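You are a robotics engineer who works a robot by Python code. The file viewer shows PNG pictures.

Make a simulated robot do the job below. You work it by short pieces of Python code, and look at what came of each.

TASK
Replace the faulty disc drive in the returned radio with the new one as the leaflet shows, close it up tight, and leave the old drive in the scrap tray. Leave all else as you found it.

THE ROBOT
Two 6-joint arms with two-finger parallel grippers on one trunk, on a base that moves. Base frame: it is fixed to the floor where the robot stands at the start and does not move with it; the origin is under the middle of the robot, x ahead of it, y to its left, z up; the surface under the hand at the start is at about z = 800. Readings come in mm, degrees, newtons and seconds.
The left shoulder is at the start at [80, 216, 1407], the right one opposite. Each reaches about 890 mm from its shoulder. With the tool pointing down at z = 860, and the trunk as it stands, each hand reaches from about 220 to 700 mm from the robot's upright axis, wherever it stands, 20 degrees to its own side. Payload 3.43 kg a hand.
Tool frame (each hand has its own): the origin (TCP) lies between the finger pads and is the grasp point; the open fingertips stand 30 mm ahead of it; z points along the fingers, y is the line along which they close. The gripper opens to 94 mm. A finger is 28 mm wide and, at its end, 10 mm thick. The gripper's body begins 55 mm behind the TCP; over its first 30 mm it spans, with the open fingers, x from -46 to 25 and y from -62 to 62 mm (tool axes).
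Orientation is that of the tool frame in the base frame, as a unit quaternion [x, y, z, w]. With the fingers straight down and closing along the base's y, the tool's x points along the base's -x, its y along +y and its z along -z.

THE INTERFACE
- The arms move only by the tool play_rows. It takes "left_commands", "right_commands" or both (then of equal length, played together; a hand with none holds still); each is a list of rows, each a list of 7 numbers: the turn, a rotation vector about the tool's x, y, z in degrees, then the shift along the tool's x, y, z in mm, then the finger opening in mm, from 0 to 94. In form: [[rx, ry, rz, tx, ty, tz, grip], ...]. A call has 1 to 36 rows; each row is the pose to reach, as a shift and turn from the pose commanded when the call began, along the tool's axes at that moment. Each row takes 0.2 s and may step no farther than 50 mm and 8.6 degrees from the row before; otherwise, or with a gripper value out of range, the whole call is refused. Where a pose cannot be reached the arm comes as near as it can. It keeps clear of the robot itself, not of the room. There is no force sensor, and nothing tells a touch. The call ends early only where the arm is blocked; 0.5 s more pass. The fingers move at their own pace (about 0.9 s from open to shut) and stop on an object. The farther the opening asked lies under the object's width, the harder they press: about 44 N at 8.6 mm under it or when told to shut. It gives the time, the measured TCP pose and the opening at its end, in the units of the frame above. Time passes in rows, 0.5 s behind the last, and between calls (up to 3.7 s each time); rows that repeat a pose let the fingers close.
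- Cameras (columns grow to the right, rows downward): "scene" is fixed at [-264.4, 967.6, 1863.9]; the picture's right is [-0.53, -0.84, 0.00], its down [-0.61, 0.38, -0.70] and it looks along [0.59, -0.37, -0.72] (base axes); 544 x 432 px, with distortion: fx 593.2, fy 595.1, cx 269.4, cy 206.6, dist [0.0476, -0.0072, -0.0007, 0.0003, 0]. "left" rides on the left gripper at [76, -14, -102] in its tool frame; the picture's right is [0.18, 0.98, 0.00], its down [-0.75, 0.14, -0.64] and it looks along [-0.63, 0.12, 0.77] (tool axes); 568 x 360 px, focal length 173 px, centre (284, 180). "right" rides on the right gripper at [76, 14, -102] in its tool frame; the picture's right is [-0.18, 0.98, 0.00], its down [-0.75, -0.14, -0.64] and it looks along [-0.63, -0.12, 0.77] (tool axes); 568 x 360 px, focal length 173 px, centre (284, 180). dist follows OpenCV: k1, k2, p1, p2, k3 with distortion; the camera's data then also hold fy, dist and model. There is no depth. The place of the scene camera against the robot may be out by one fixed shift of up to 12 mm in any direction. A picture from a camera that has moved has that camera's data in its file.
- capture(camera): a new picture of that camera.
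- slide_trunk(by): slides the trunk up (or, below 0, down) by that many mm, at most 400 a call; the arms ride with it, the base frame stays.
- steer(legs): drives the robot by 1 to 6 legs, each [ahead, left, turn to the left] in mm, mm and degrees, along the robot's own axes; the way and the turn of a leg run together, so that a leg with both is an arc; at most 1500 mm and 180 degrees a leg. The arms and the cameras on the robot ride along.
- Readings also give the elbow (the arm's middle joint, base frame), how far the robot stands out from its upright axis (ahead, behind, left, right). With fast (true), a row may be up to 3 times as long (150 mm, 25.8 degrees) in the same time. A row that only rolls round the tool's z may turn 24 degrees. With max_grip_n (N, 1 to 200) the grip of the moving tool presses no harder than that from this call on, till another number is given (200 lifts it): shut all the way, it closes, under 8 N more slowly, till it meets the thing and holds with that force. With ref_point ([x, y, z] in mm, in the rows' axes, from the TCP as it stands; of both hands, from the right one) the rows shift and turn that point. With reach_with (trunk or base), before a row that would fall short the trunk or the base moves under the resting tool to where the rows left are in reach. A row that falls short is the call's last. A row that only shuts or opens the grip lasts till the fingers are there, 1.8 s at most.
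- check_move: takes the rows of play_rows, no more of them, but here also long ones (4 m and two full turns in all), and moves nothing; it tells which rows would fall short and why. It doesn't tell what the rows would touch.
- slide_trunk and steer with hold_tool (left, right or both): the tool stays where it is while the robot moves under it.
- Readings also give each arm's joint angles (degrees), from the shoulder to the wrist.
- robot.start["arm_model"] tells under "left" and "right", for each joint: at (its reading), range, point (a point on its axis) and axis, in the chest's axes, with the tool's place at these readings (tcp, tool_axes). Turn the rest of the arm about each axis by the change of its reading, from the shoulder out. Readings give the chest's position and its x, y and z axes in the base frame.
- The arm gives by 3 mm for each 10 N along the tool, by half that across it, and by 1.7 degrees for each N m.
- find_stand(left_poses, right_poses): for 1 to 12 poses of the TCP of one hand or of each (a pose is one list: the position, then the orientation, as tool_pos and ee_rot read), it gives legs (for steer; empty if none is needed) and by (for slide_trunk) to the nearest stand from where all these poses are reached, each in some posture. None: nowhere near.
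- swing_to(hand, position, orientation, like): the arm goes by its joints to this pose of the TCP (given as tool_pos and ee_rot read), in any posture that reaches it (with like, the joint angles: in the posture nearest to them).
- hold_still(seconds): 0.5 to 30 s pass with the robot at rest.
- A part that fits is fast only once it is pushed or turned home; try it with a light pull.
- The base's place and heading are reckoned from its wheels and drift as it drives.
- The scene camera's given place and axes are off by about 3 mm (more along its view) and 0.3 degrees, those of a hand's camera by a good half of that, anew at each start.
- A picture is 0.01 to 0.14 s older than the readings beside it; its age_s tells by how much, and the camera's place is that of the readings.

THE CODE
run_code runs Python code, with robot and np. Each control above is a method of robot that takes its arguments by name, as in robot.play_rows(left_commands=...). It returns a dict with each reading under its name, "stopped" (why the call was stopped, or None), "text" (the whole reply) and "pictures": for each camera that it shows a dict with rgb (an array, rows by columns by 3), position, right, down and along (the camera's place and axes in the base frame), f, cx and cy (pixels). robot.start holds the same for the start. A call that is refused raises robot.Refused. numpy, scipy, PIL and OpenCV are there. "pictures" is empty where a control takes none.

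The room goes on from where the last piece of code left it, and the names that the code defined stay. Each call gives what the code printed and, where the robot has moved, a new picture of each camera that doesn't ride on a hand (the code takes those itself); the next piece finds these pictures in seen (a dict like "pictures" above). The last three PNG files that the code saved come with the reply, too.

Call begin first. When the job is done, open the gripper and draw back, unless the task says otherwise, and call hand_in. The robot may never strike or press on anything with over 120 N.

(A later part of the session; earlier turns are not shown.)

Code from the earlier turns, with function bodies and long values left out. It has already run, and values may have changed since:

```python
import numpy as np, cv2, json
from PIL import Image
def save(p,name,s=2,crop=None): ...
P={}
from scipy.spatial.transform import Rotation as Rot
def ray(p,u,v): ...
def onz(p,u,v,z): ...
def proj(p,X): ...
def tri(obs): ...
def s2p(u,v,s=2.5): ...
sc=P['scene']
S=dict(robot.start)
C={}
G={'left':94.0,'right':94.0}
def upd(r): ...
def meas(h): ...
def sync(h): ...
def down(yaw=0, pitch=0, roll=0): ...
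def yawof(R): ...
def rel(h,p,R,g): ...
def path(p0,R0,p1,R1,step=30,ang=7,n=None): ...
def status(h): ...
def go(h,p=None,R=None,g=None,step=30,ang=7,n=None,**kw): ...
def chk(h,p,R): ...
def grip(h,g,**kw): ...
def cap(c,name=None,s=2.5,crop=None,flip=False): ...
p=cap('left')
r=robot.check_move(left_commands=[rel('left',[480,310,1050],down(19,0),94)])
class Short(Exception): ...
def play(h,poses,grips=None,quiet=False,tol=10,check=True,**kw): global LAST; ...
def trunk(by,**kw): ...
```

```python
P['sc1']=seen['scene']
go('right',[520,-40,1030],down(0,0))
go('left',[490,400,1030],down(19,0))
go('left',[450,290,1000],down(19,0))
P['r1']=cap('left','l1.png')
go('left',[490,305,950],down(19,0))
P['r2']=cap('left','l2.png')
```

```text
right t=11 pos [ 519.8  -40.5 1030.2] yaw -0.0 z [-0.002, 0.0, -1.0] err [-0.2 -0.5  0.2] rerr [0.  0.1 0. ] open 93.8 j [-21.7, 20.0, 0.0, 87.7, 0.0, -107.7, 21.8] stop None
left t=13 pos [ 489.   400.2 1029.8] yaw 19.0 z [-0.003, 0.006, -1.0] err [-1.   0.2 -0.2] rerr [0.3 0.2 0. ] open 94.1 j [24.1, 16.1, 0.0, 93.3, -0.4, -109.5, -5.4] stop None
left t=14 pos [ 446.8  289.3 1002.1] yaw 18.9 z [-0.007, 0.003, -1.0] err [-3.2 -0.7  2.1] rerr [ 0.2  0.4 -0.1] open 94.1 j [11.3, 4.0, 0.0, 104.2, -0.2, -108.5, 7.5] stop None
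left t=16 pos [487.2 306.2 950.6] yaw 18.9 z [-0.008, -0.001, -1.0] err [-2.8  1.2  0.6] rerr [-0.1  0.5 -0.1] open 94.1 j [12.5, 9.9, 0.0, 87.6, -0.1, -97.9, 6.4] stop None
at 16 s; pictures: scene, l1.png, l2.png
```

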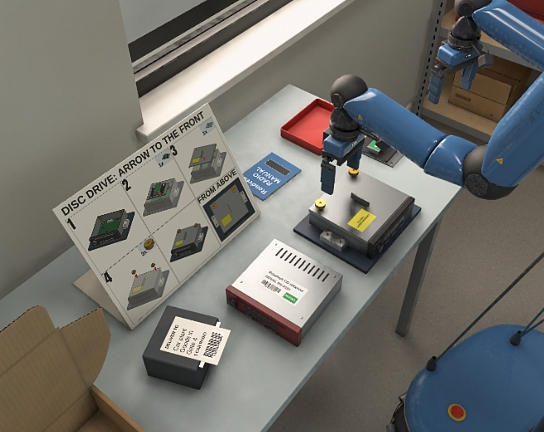

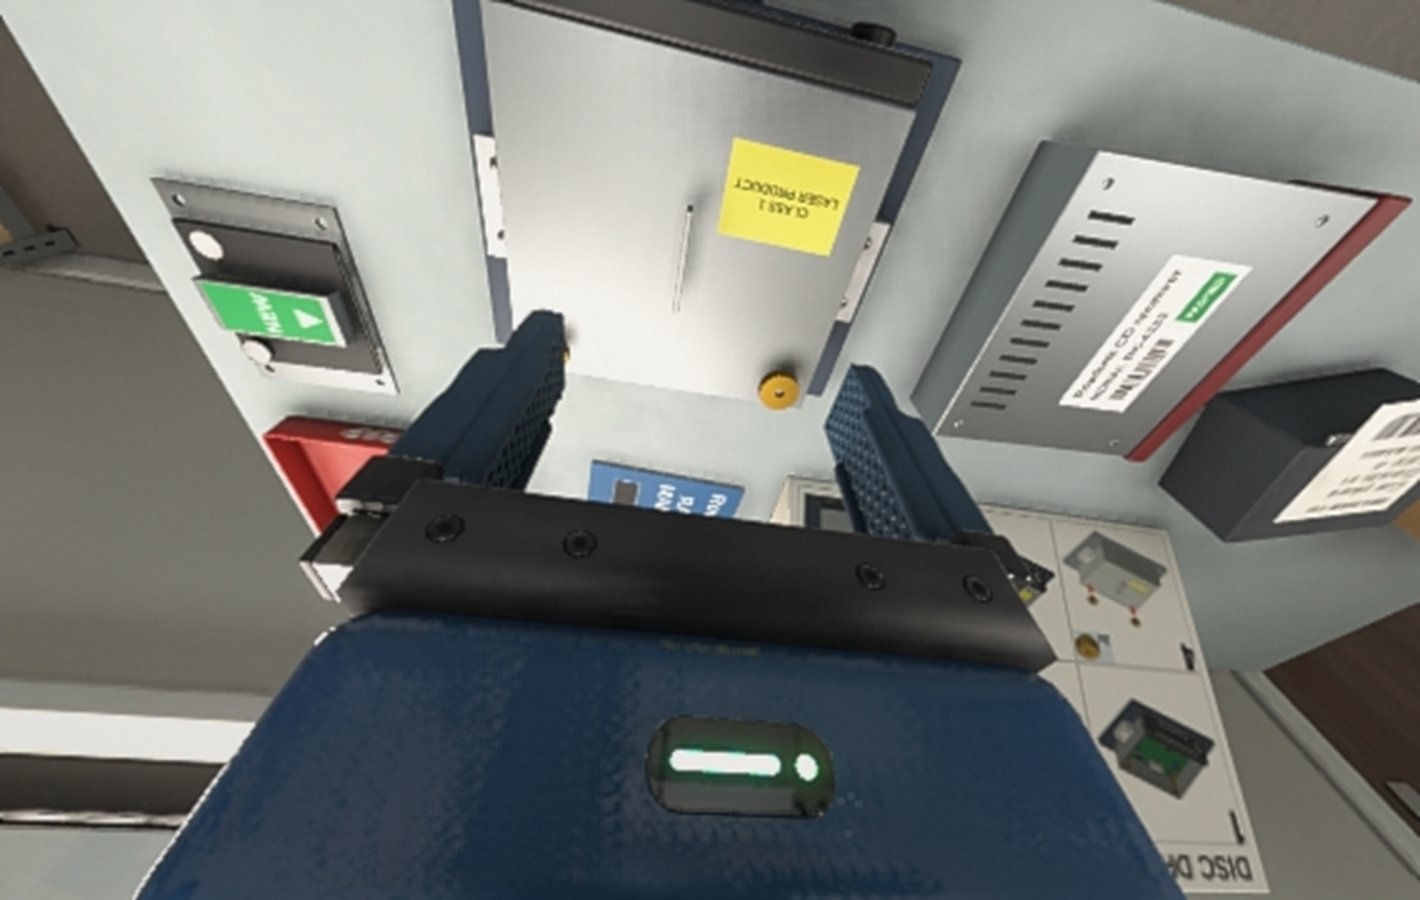

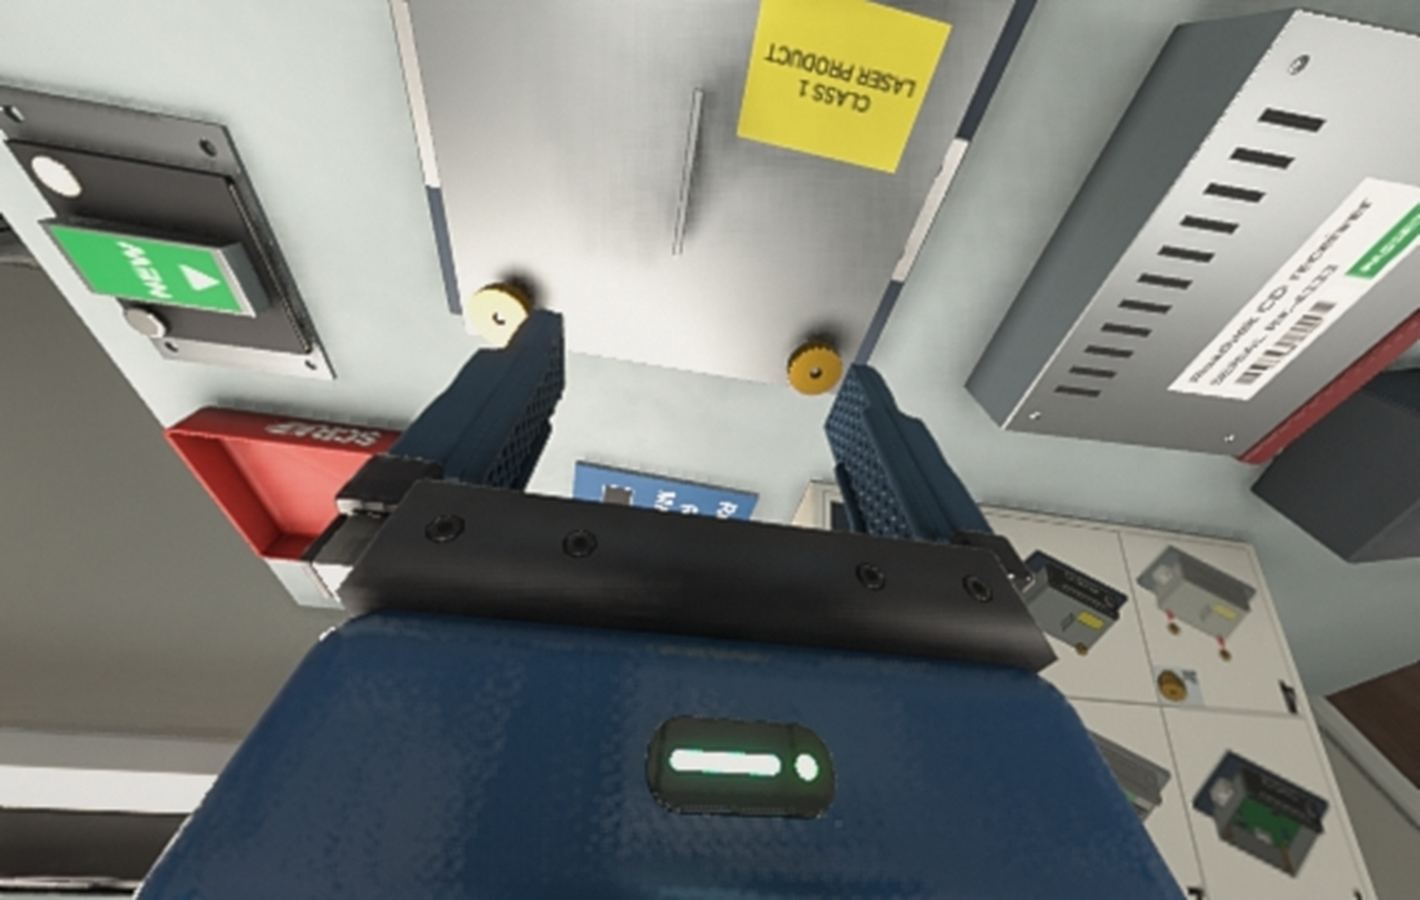

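```python
def fine(h,p,R,it=2,tol=0.4,**kw):
    p=np.array(p,float)
    go(h,p,R,quiet=True,**kw)
    for i in range(it):
        pm,Rm=meas(h)
        if np.linalg.norm(pm-p)<tol and np.degrees((Rm.inv()*R).magnitude())<0.25: break
        sync(h); go(h,p,R,n=2,quiet=True,check=False)
    status(h)
def shot(h,key=None,name=None,s=2.5,crop=None):
    r=upd(robot.capture(camera=h)); p=r['pictures'][h]
    if h!='scene': p['tool']=meas(h); p['hand']=h
    if key: P[key]=p
    if name: save(p,name,s,crop)
    return p
def turn(h,p,y0,y1,g=None,rate=20,**kw):
    n=max(1,int(np.ceil(abs(y1-y0)/rate)))
    p0=C[h][0]; p=np.array(p,float)
    poses=[(p0+(p-p0)*i/n,down(y0+(y1-y0)*i/n)) for i in range(1,n+1)]
    return play(h,poses,[G[h] if g is None else g]*n,**kw)
sync('left')
cal=[]
def tile(ps,name,s=1.25,crop=(0,0,568,230),cols=2):
    ims=[np.array(Image.fromarray(p['rgb'] if isinstance(p,dict) else p).crop(crop).resize((int((crop[2]-crop[0])*s),int((crop[3]-crop[1])*s)),Image.LANCZOS)) for p in ps]
    while len(ims)%cols: ims.append(np.zeros_like(ims[0]))
    Image.fromarray(np.vstack([np.hstack(ims[i:i+cols]) for i in range(0,len(ims),cols)])).save(name)
for yaw,pos in [(19,[450,340,960]),(70,[450,320,960]),(120,[440,320,970]),(170,[440,320,960]),(60,[470,340,990]),(-30,[450,320,960]),(-80,[450,330,960]),(-130,[440,320,970])]:
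    go('left',pos,down(yaw),quiet=True)
    upd(robot.hold_still(seconds=0.5))
    cal.append(shot('left')); status('left')
tile(cal,'t.png')
```

```text
left t=17 pos [451.3 340.4 960.2] yaw 18.8 z [0.006, 0.003, -1.0] err [1.3 0.4 0.2] rerr [ 0.2 -0.3 -0.2] open 94.1 j [18.5, 5.3, 0.0, 95.1, -0.1, -100.0, 0.3] stop None
left t=19 pos [451.3 318.2 960.4] yaw 70.0 z [0.007, 0.007, -1.0] err [ 1.3 -1.8  0.4] rerr [ 0.4 -0.4 -0. ] open 94.1 j [15.4, 4.4, 0.0, 96.2, -0.2, -100.2, 54.4] stop None
left t=22 pos [440.8 318.  969.7] yaw 120.0 z [0.005, 0.004, -1.0] err [ 0.8 -2.  -0.3] rerr [ 0.2 -0.3 -0. ] open 94.1 j [15.8, 3.0, 0.0, 99.6, -0.1, -102.2, 104.0] stop None
left t=24 pos [440.9 317.8 958.9] yaw 170.1 z [0.008, 0.001, -1.0] err [ 0.9 -2.2 -1.1] rerr [ 0.1 -0.5  0.1] open 94.1 j [15.9, 2.9, 0.0, 97.9, 0.1, -100.4, 154.1] stop None
left t=28 pos [470.4 339.5 989.1] yaw 59.9 z [0.001, -0.002, -1.0] err [ 0.4 -0.5 -0.9] rerr [-0.1 -0.1 -0.1] open 94.1 j [17.6, 8.9, 0.0, 95.9, 0.2, -104.7, 42.3] stop None
left t=32 pos [451.7 319.2 959.2] yaw -30.0 z [0.001, 0.002, -1.0] err [ 1.7 -0.8 -0.8] rerr [ 0.1 -0.  -0. ] open 94.1 j [15.5, 4.5, 0.0, 95.9, -0.1, -100.3, -45.5] stop None
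left t=34 pos [450.2 328.5 960. ] yaw -80.0 z [0.004, 0.005, -1.0] err [ 0.2 -1.5  0. ] rerr [ 0.3 -0.2 -0. ] open 94.1 j [16.9, 4.8, 0.0, 95.6, -0.2, -100.1, -97.0] stop None
left t=37 pos [442.2 319.4 969.3] yaw -130.1 z [0.006, 0.001, -1.0] err [ 2.2 -0.6 -0.7] rerr [ 0.  -0.4 -0.1] open 94.1 j [15.9, 3.0, 0.0, 99.6, 0.0, -102.2, -146.0] stop None
at 37 s; pictures: scene, t.png
```

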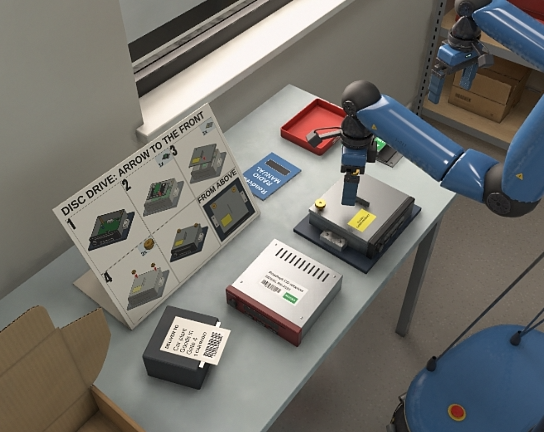

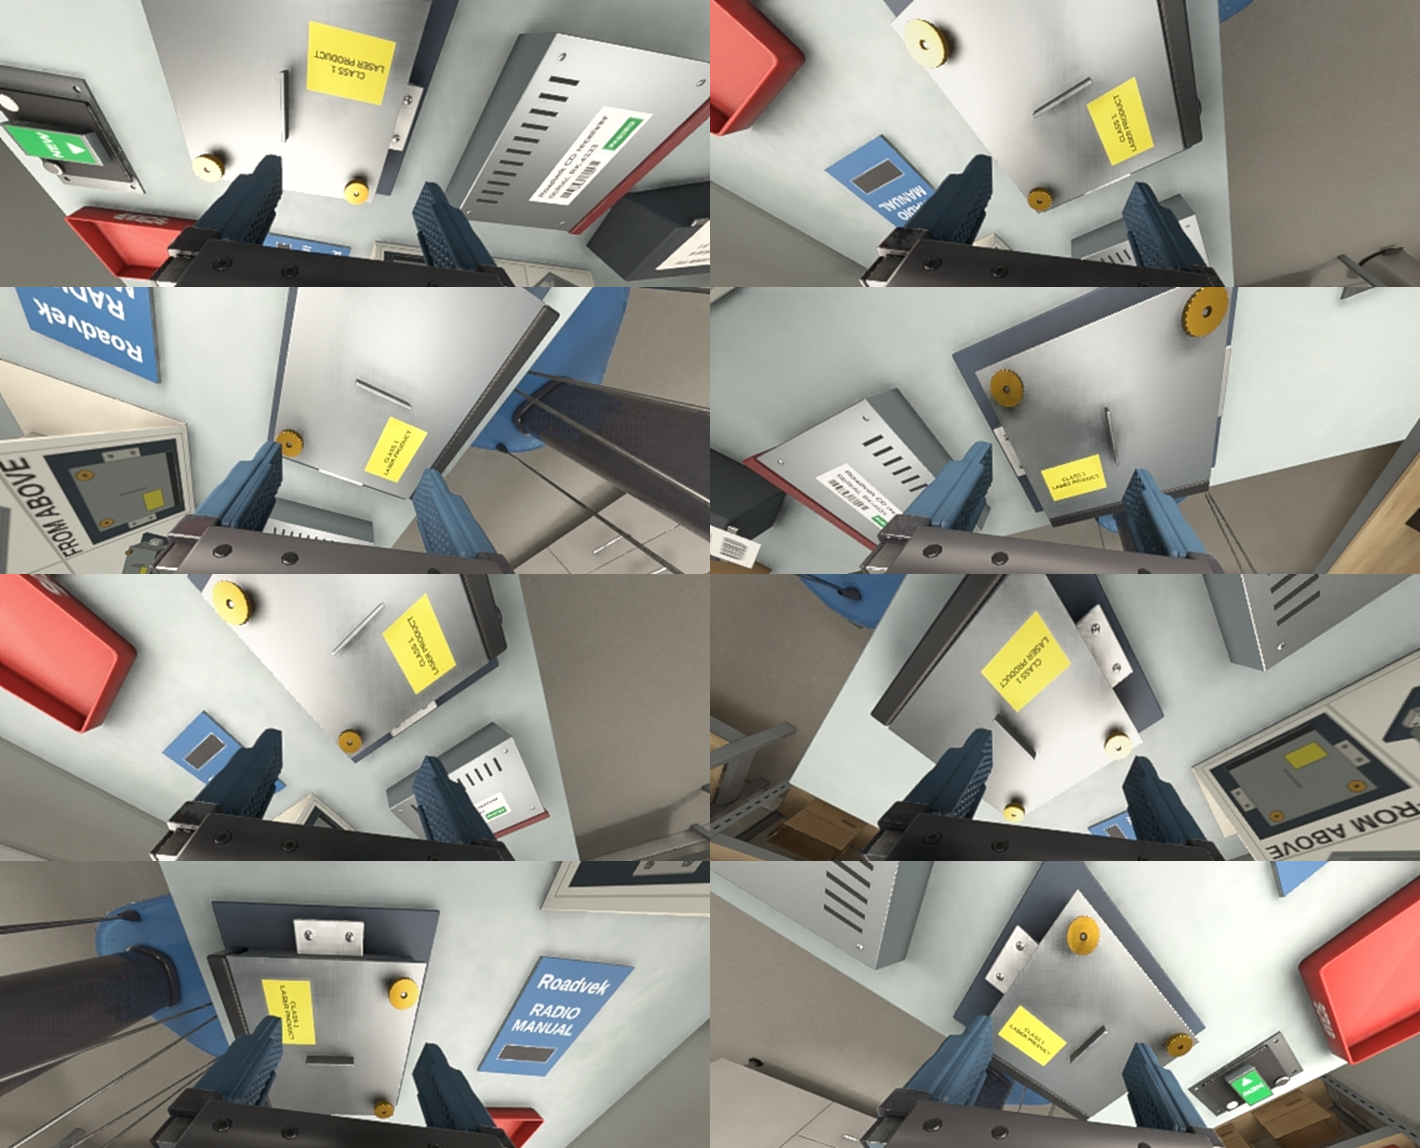

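```python
from scipy.ndimage import map_coordinates, gaussian_filter
from scipy.optimize import least_squares
def edge_pts(img,a,b,w=3.0,t0=0.12,t1=0.88,n=25):
    a=np.array(a,float);b=np.array(b,float);d=(b-a)/np.linalg.norm(b-a);nn=np.array([-d[1],d[0]])
    s=np.linspace(-w,w,41);out=[]
    for t in np.linspace(t0,t1,n):
        c=a+(b-a)*t;q=c+s[:,None]*nn
        v=map_coordinates(img,[q[:,1],q[:,0]],order=1,mode='nearest')
        g=np.abs(np.gradient(v));g=np.maximum(g-0.3*g.max(),0)
        if g.sum()>0: out.append(c+nn*(g@s)/g.sum())
    return np.array(out)
def fitline(q):
    k=np.ones(len(q),bool)
    for it in range(3):
        m=q[k].mean(0);u,s,vt=np.linalg.svd(q[k]-m);n=vt[1];r=np.abs((q-m)@n);k=r<max(0.25,2*np.median(r))
    return np.array([n[0],n[1],-n@m])
def quad(img,cs,w=3):
    cs=np.array(cs,float)
    for it in range(2):
        L=[fitline(edge_pts(img,cs[i],cs[(i+1)%4],w)) for i in range(4)]
        cs=np.array([(lambda x:x[:2]/x[2])(np.cross(L[i-1],L[i])) for i in range(4)])
    return cs
p=P['r1']
g0=[s2p(*x) for x in [(735,138),(859,166),(829,256),(718,233)]]
p2=P['r2']
for a,b in zip(g0[1:],[(951,25),(895,173),(737,134)]): print(tri([(p,*a),(p2,*s2p(*b))]))
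```

```text
(array([369. , 326.8, 859.4]), [0.7370808223282622, 0.7370808223282618])
(array([407.5, 339.4, 862.1]), [0.7278475518941698, 0.7278475518941232])
(array([426.7, 282.5, 861. ]), [0.2961092738956183, 0.2961092738955944])
at 37 s; pictures: none, as the robot has not moved
```

```python
L0=np.array([onz(P['r1'],*g,861) for g in g0])
views=cal+[P['r1'],P['r2'],P['left']]
obs=[];tl=[]
for i,p in enumerate(views):
    im=p['rgb'].astype(float); y=(im[...,0]+im[...,1])/2-im[...,2]
    c0=np.array([proj(p,X) for X in L0])
    cs=quad(y,c0,4)
    print(i,(cs-c0).round(1).tolist())
    for j in range(4):
        if 3<cs[j,1]<230: obs.append((i,j,cs[j]))
    big=cv2.resize(p['rgb'],None,fx=4,fy=4,interpolation=cv2.INTER_CUBIC)
    for c in cs: cv2.circle(big,tuple(((c+.5)*4-.5).round().astype(int)),3,(255,0,0),-1)
    m=((cs.mean(0))*4).astype(int); big=np.pad(big,((200,200),(200,200),(0,0)))
    tl.append(big[m[1]:m[1]+400,m[0]:m[0]+400])
tile(tl,'t.png',1,(0,0,400,400),4)
```

```text
0 [[1.2, 0.6], [1.7, 1.4], [0.8, 0.3], [0.6, 0.2]]
1 [[-2.4, 1.9], [-2.4, 2.0], [-2.1, 1.4], [-2.4, 1.6]]
2 [[-2.2, -0.4], [-2.7, 0.1], [-2.4, -0.1], [-2.6, -0.5]]
3 [[-2.8, 0.1], [-3.7, 0.1], [-3.7, -0.2], [-3.0, -0.4]]
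4 [[-0.6, 2.7], [-0.7, 2.7], [-0.6, 1.9], [-0.5, 2.0]]
5 [[-0.9, -2.2], [0.6, -3.2], [0.1, -2.5], [-0.7, -1.6]]
6 [[8.2, -1.2], [-4.5, -3.6], [-0.7, -2.8], [-0.4, -1.1]]
7 [[-2.9, -1.3], [-4.2, -2.5], [-3.8, -2.7], [-2.7, -1.8]]
8 [[-0.5, -0.3], [0.1, 0.3], [-0.3, -0.1], [-0.5, -0.4]]
9 [[0.9, 0.2], [1.1, 2.0], [0.7, 0.7], [0.3, 0.6]]
10 [[-0.3, 1.0], [1.2, 1.9], [0.1, 1.1], [-0.5, 1.1]]
at 37 s; pictures: t.png
```

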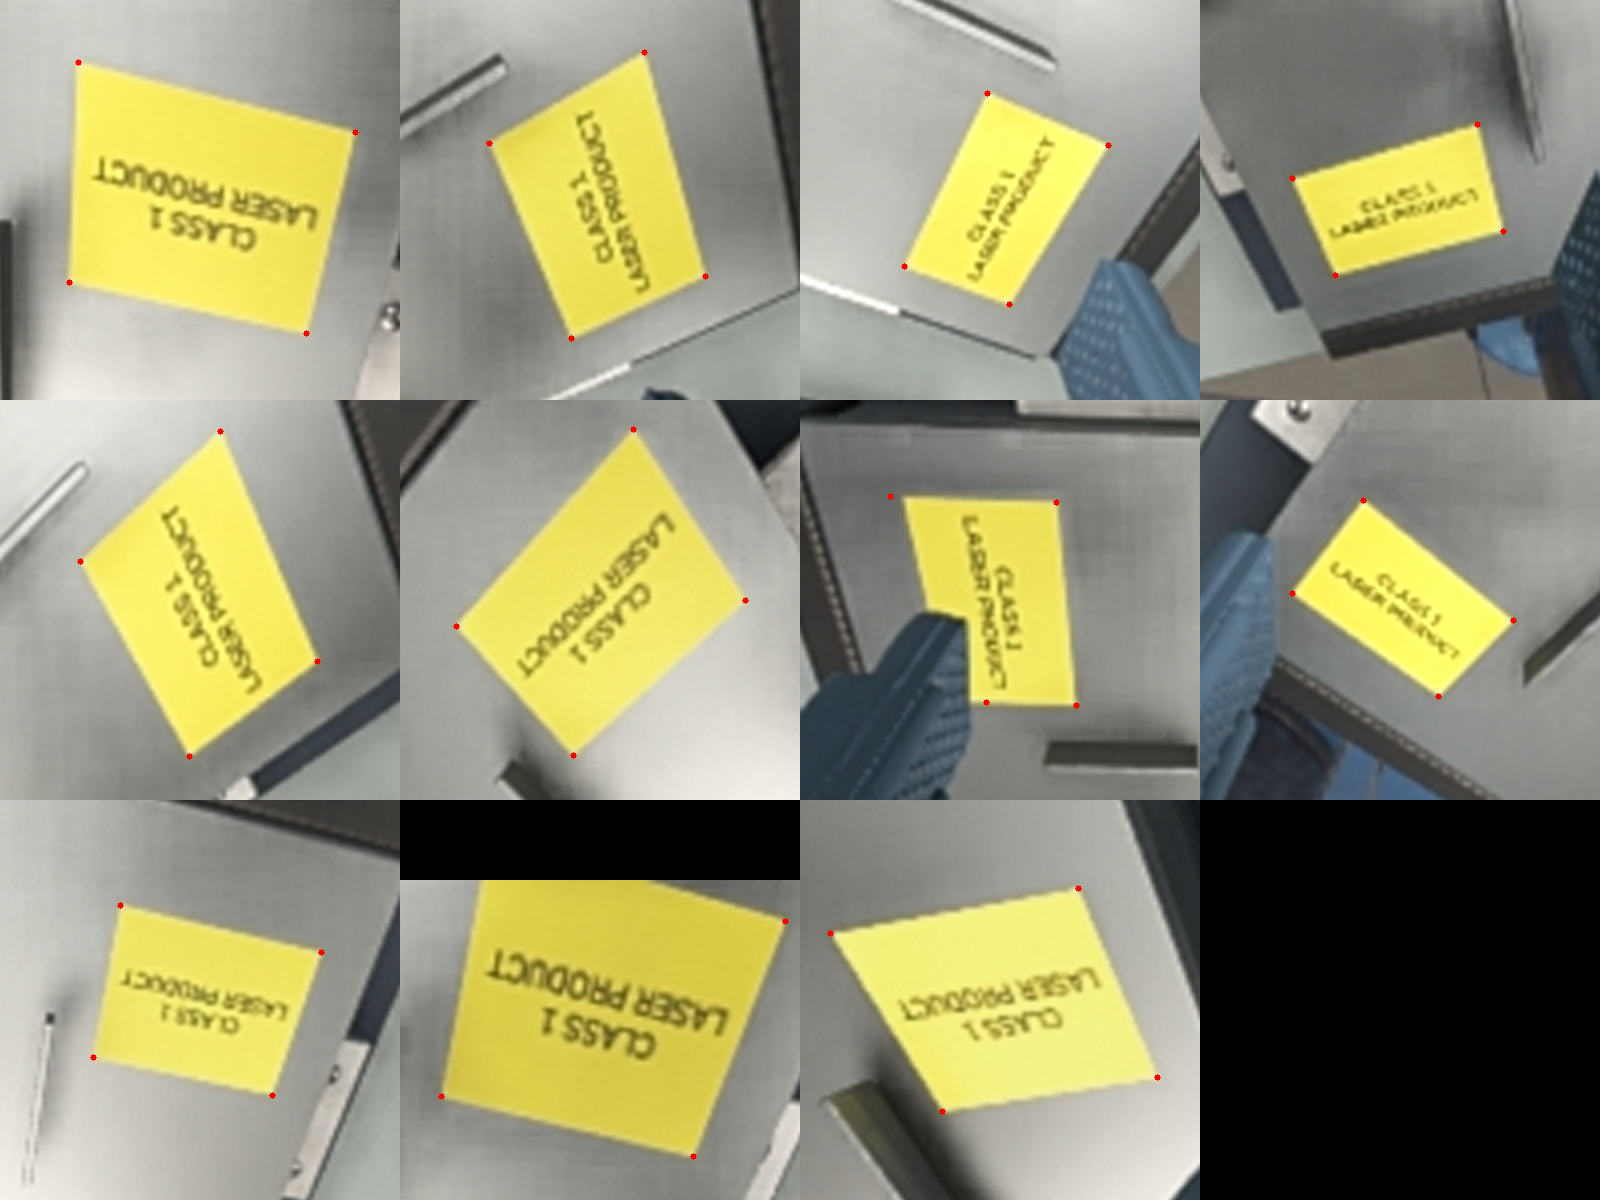

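```python
obs=[o for o in obs if not(o[0]==6 and o[1]<2)]
def corr(p,x):
    M=np.array([p['right'],p['down'],p['along']],float).T
    U,_,Vt=np.linalg.svd(M);M=U@Vt
    q=dict(p);q['position']=np.array(p['position'])+M@x[:3]
    M2=M@Rot.from_rotvec(np.radians(x[3:6])).as_matrix()
    q['right'],q['down'],q['along']=M2.T
    q['cx']=p['cx']-0.5;q['cy']=p['cy']-0.5
    return q
def res(x,obs,views,prior=True):
    X=x[6:].reshape(-1,3);vs=[corr(p,x[:6]) for p in views]
    r=np.concatenate([proj(vs[i],X[j])-uv for i,j,uv in obs])/0.4
    return np.concatenate([r,x[:3]/1.5,x[3:6]/0.2]) if prior else r*0.4
f=least_squares(res,np.r_[np.zeros(6),L0.ravel()],args=(obs,views))
np.set_printoptions(precision=2,suppress=True)
print(f.x[:6]);print(f.x[6:].reshape(-1,3));rr=res(f.x,obs,views,False).reshape(-1,2);print(rr.std())
for i in range(len(views)): print(i,rr[[k for k,o in enumerate(obs) if o[0]==i]].mean(0))
CAL={'left':f.x[:6].copy(),'right':np.zeros(6)}
def cc(p,h=None):
    h=h or p.get('hand','left'); return corr(p,CAL[h])
def projN(p,X):
    X=X-p['position'];z=X@p['along'];x=(X@p['right'])/z;y=(X@p['down'])/z
    if 'dist' in p:
        k1,k2,p1,p2,k3=p['dist']; r2=x*x+y*y; k=1+k1*r2+k2*r2*r2
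        x,y=x*k+2*p1*x*y+p2*(r2+2*x*x), y*k+p1*(r2+2*y*y)+2*p2*x*y
    return p['f']*x+p['cx'],p.get('fy',p['f'])*y+p['cy']
def ortho(p,c,half=(25,25),s=8,yaw=0,grid=10):
    # picture: up = yawed +x, left = yawed +y
    a=np.radians(yaw);ex=np.array([np.cos(a),np.sin(a),0]);ey=np.array([-np.sin(a),np.cos(a),0])
    H=int(2*half[0]*s);W=int(2*half[1]*s)
    dx=half[0]-(np.arange(H)+.5)/s;dy=half[1]-(np.arange(W)+.5)/s
    X=np.array(c,float)+dx[:,None,None]*ex+dy[None,:,None]*ey
    u,v=projN(p,X)
    im=cv2.remap(p['rgb'],u.astype(np.float32),v.astype(np.float32),cv2.INTER_CUBIC)
    if grid:
        o=im.copy()
        for k in range(-int(half[0]//grid),int(half[0]//grid)+1):
            y=int(H/2-k*grid*s);cv2.line(o,(0,y),(W,y),(255,0,0) if k==0 else (0,255,255),1)
        for k in range(-int(half[1]//grid),int(half[1]//grid)+1):
            x=int(W/2-k*grid*s);cv2.line(o,(x,0),(x,H),(255,0,0) if k==0 else (0,255,255),1)
        im=cv2.addWeighted(im,0.7,o,0.3,0)
    return im
nL,e=tri([(cc(cal[i]),*s2p(u,v,1.25)) for i,u,v in [(0,357,193),(1,1039-710,200),(2,290,443-287),(3,1006-710,389-287),(4,350,742-574),(5,1118-710,746-574),(6,404,995-861),(7,1083-710,937-861)]]);print(nL,e)
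nR,e=tri([(cc(cal[i]),*s2p(u,v,1.25)) for i,u,v in [(0,208,169),(1,924-710,45),(3,1208-710,312-287),(4,230,604-574),(5,1014-710,815-574),(6,384,1111-861),(7,1181-710,1047-861)]]);print(nR,e)
tile([ortho(cc(p),nL,(20,20),8) for p in cal]+[ortho(cc(p),nR,(20,20),8) for p in cal],'t.png',1,(0,0,320,320),4)
```

```text
[ 0.25 -0.44  0.11 -0.16  0.13  0.49]
[[388.16 271.69 861.36]
 [369.09 329.24 861.77]
 [407.47 341.92 861.49]
 [426.59 284.38 861.39]]
0.5495264876180083
0 [-0.58  0.22]
1 [ 0.81 -0.  ]
2 [-0.48  1.11]
3 [-0.14 -0.33]
4 [-0.81 -0.66]
5 [0.56 0.53]
6 [-0.73 -0.38]
7 [0.55 0.1 ]
8 [0.39 0.27]
9 [-0.16 -0.31]
10 [ 0.25 -0.63]
[484.63 362.32 871.98] [1.3223316297032897, 1.0805503395957647, 2.600314913937349, 0.5017447156080077, 1.801692802886601, 0.7217214359520936, 2.334471269901299, 0.830111019551753]
[529.01 228.63 874.8 ] [2.1664731849048025, 0.6312875490490418, 1.8156272547597212, 1.1527335902906664, 0.2582069167560663, 1.651264345133495, 0.9414307212936571]
at 37 s; pictures: t.png
```

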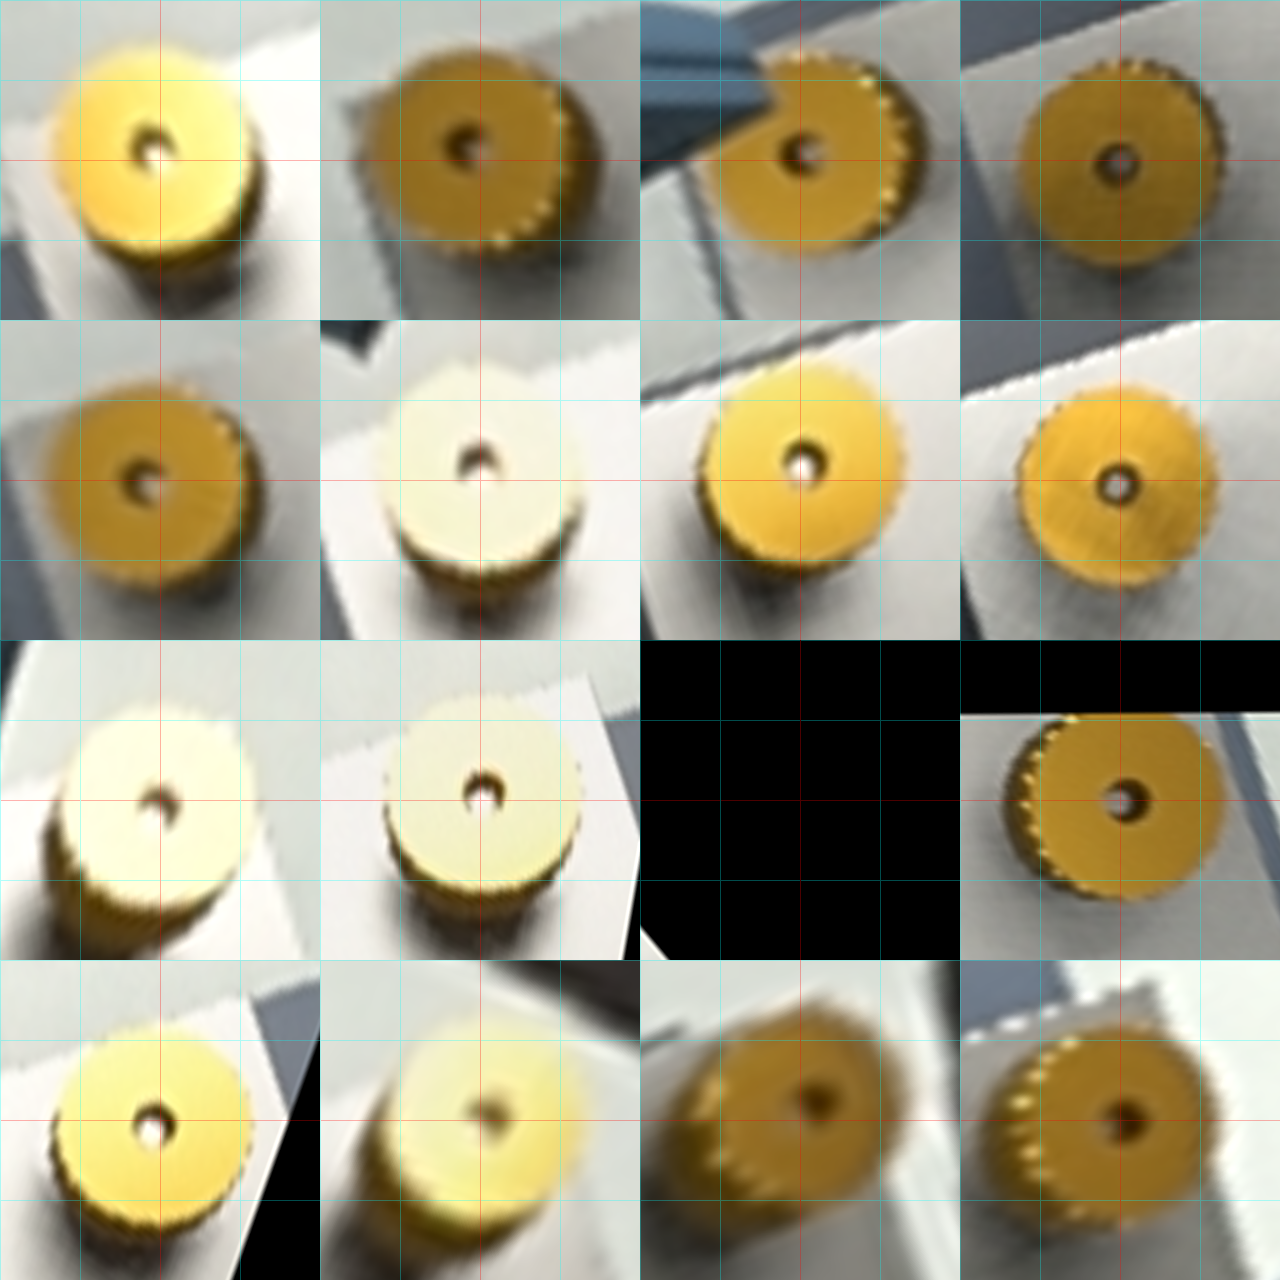

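```python
def fo(p,c,px,half=(20,20),s=8,yaw=0):
    a=np.radians(yaw);ex=np.array([np.cos(a),np.sin(a),0]);ey=np.array([-np.sin(a),np.cos(a),0])
    X=np.array(c,float)+(half[0]-(px[1]+.5)/s)*ex+(half[1]-(px[0]+.5)/s)*ey
    return (p,*proj(p,X))
nL2=tri([fo(cc(p),nL,px) for p,px in zip(cal,[(153,150),(146,150),(162,153),(157,164),(143,163),(159,143),(164,143),(158,165)])]);print(nL2)
nR2=tri([fo(cc(cal[i]),nR,px) for i,px in [(0,(159,166)),(1,(164,153)),(3,(168,161)),(4,(154,165)),(5,(168,156)),(6,(174,142)),(7,(165,162))]]);print(nR2)
nL=nL2[0];nR=nR2[0]
print(np.linalg.norm(nL-nR),np.degrees(np.arctan2(-(nL-nR)[0],(nL-nR)[1])))
go('left',[480,260,1000],down(-20),quiet=True,ang=8)
go('left',[590,130,960],down(19),quiet=True)
upd(robot.hold_still(seconds=0.5))
shot('left','d1','l1.png')
go('left',[620,190,990],down(-5,20),quiet=True)
upd(robot.hold_still(seconds=0.5))
shot('left','d2','l2.png');status('left')
```

```text
(array([484.78, 362.29, 874.42]), [0.2870370403351327, 0.41151273096481156, 1.5645550834904072, 0.3486183741954515, 1.4261060216453307, 0.4563504341700785, 1.0578447377610958, 1.0335141852768632])
(array([528.69, 228.62, 875.94]), [1.1179372117483002, 0.6861482329881611, 0.45230213190531743, 1.1262124862546872, 0.3763175267746797, 1.615394808203257, 0.3090649821570934])
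140.6996617678476 18.18324301634661
left t=44 pos [621.4 189.  990.9] yaw -4.8 z [0.344, -0.023, -0.939] err [ 1.4 -1.   0.9] rerr [ 0.38 -0.19  0.18] open 94.1 j [-2.7, 18.6, 0.0, 80.4, 0.4, -78.7, -2.3] stop None
at 44 s; pictures: scene, l1.png, l2.png
```

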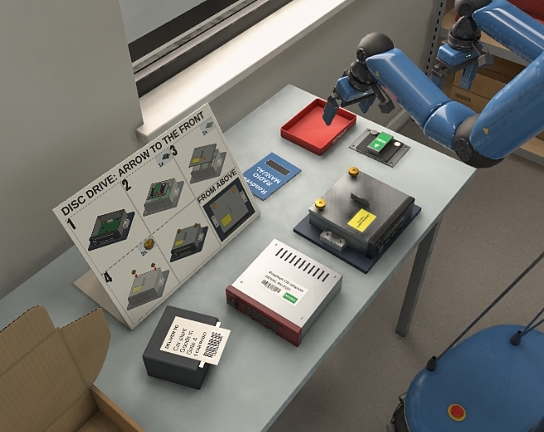

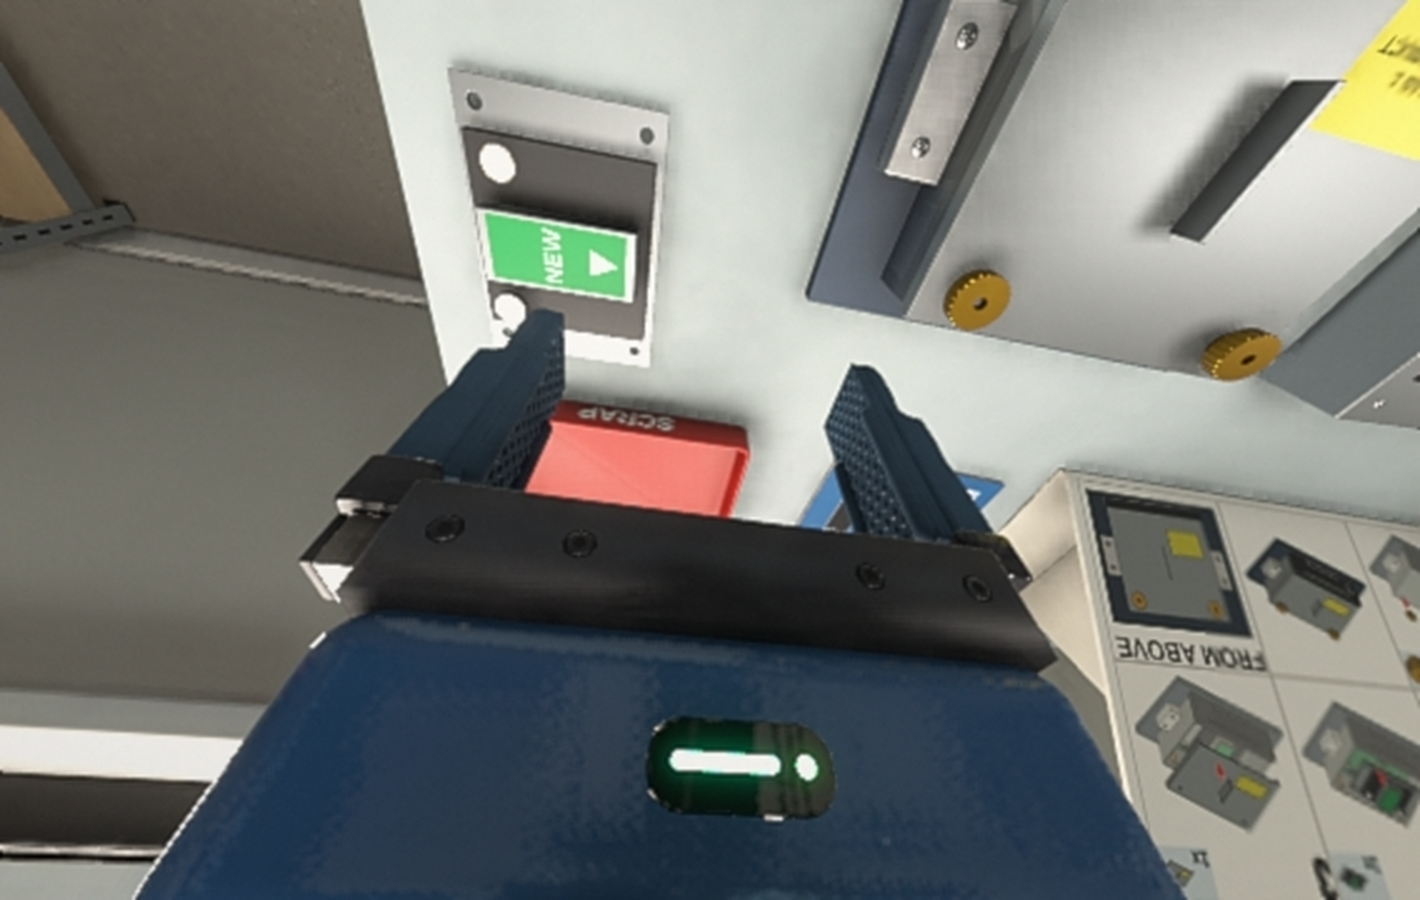

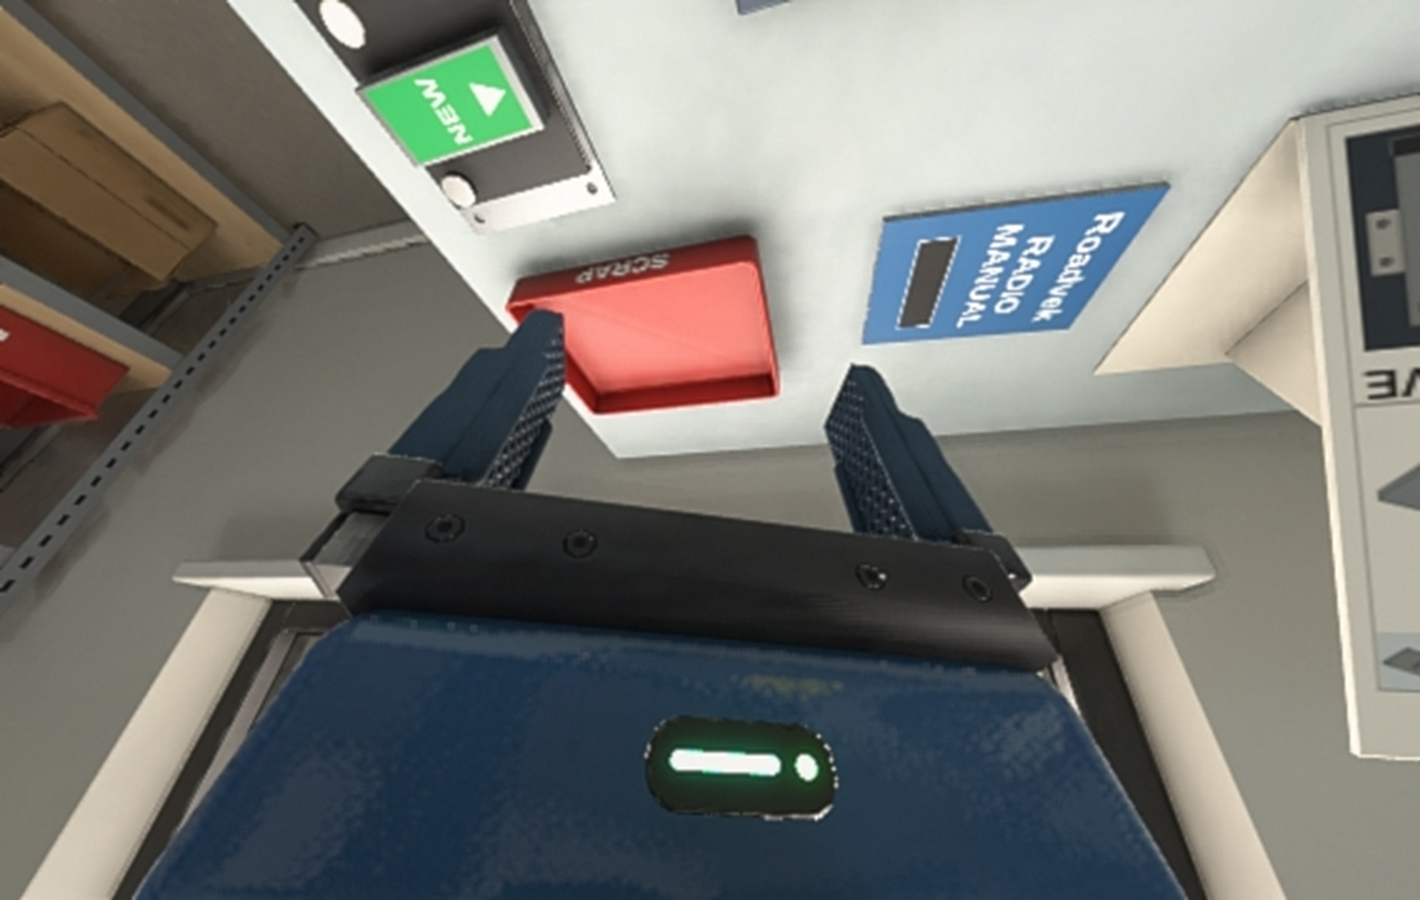

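```python
def T(*a):
    X,e=tri([(cc(P[k]) if isinstance(k,str) and k not in('scene','sc1') else (P[k] if isinstance(k,str) else cc(k)),*s2p(u,v)) for k,u,v in a]); return X,np.round(e,1)
print('arrow',T(('d1',603,263),('d2',488,97),('r2',203,277),('r1',308,319)))
print('hole FL',T(('d1',635,351),('d2',592,188),('r2',310,365),('r1',380,382)))
print('hole NL',T(('d1',647,135),('r2',208,148),('r1',321,222)))
print('hole NR',T(('d1',474,100),('r2',14,113),('r1',180,199)))
print('lab FL',T(('d1',631,300),('d2',540,124),('r2',243,313),('r1',337,342)))
print('manual',T(('d1',1003,483),('d2',1169,184),('r2',757,494),('r1',745,488)))
print('tray NL top',T(('d1',749,445),('d2',760,257)))
print('plate FR',T(('d1',808,297),('d2',740,12)))
for n,uv in dict(NL=(760,257),NR=(509,305),FL=(779,395),FR=(595,413)).items(): print(n,onz(cc(P['d2']),*s2p(*uv),825))
im=[ortho(cc(P['d2']),[700,200,802],(250,250),1.4,18.2,50),ortho(cc(P['d1']),[560,100,802],(250,250),1.4,18.2,50),ortho(seen['scene'],[560,200,802],(250,250),1.4,18.2,50),ortho(cc(P['r1']),[450,270,861],(125,125),2.8,18.2,25)]
tile(im,'t.png',1,(0,0,700,700),2)
```

```text
arrow (array([614.44,  77.29, 819.49]), array([0.6, 0.7, 1.3, 1.5]))
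hole FL (array([662.38, 114.45, 802.32]), array([0.7, 0.8, 0.5, 1.5]))
hole NL (array([553.93,  74.08, 800.93]), array([0.6, 0.9, 1.5]))
hole NR (array([581.94,  -2.15, 798.27]), array([0.4, 0.7, 1.1]))
lab FL (array([621.89,  98.15, 824.38]), array([1.5, 2.4, 0.2, 3.2]))
manual (array([623.51, 430.25, 803.55]), array([1.5, 1.2, 0.8, 0.8]))
tray NL top (array([690.29, 219.98, 808.73]), array([0.2, 0.2]))
plate FR (array([578.57, 190.22, 805.58]), array([0., 0.]))
NL [678.89 217.66 825.  ]
NR [738.    50.56 825.  ]
FL [810.85 259.5  825.  ]
FR [865.22  92.62 825.  ]
at 44 s; pictures: t.png
```

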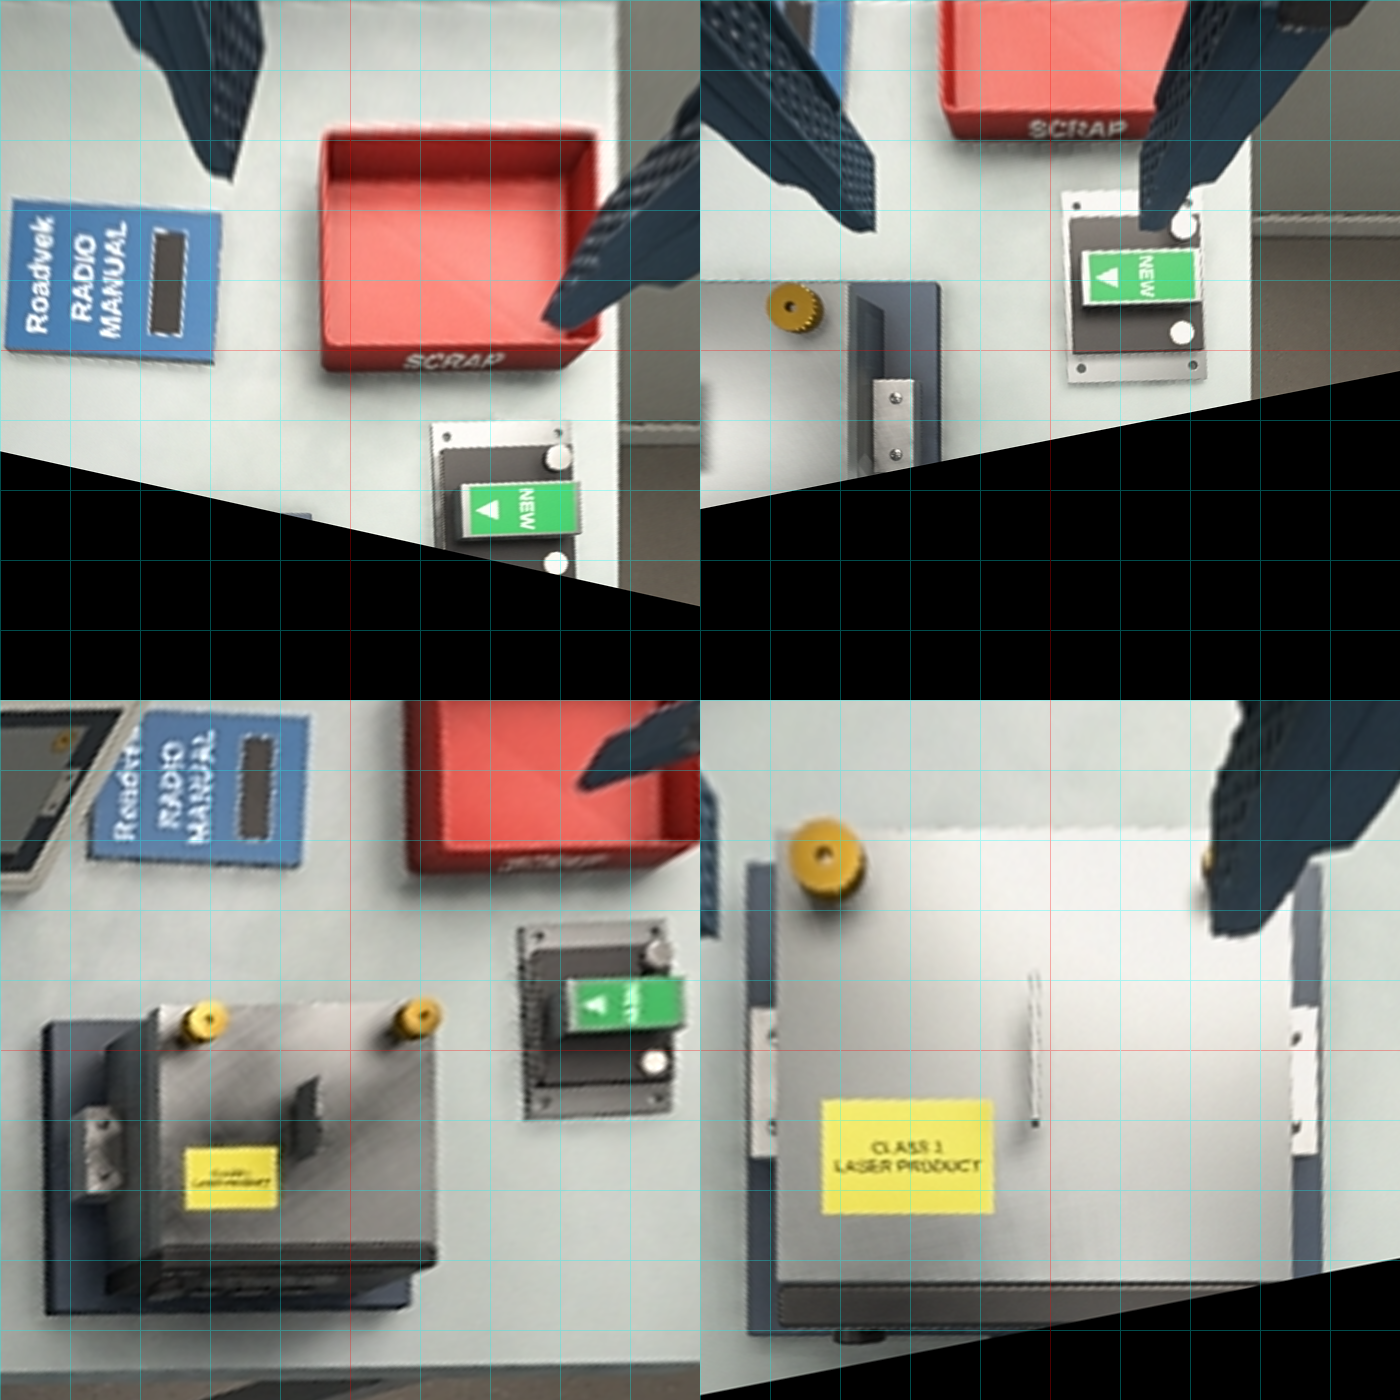

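```python
go('left',[530,230,970],down(-10),g=40,quiet=True)
def J(h): return S[h+'_joint angles']
print(J('left'))
go('left',[529,229,960],down(-160),quiet=True,ang=8)
fine('left',[nR[0],nR[1],925],down(-160))
p=shot('left','a1')
def overlay(p,pts,name,s=4,crop=(150,60,420,230),raw=False):
    q=p if raw else cc(p)
    big=cv2.resize(p['rgb'],None,fx=s,fy=s,interpolation=cv2.INTER_CUBIC)
    for X in pts:
        c=proj(q,X); cv2.circle(big,tuple(((c+.5)*s-.5).round().astype(int)),2,(255,0,0),-1)
    im=big[crop[1]*s:crop[3]*s,crop[0]*s:crop[2]*s]
    if name: Image.fromarray(im).save(name)
    return im
def toolpts(p,pts): 
    tp,tR=p['tool']; return [tp+tR.apply(x) for x in pts]
def circ(c,r,n=24): return [np.array(c)+r*np.array([np.cos(a),np.sin(a),0]) for a in np.linspace(0,2*np.pi,n,endpoint=False)]
o=S['left_opening']/2
overlay(p,toolpts(p,[[x,y,z] for x in(-14,0,14) for y in(-o,o) for z in(30,20,10,0)])+circ(nR,12.5)+[nR],'t.png',5);
```

```text
[1.7, 15.1, 0.0, 83.9, 0.2, -98.7, -11.8]
left t=52 pos [528.9 228.4 925.7] yaw -160.0 z [-0.005, 0.003, -1.0] err [ 0.21 -0.22  0.7 ] rerr [0.19 0.27 0.04] open 39.7 j [1.6, 15.4, 0.0, 75.6, -0.2, -91.3, -161.5] stop None
at 52 s; pictures: scene, t.png
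```

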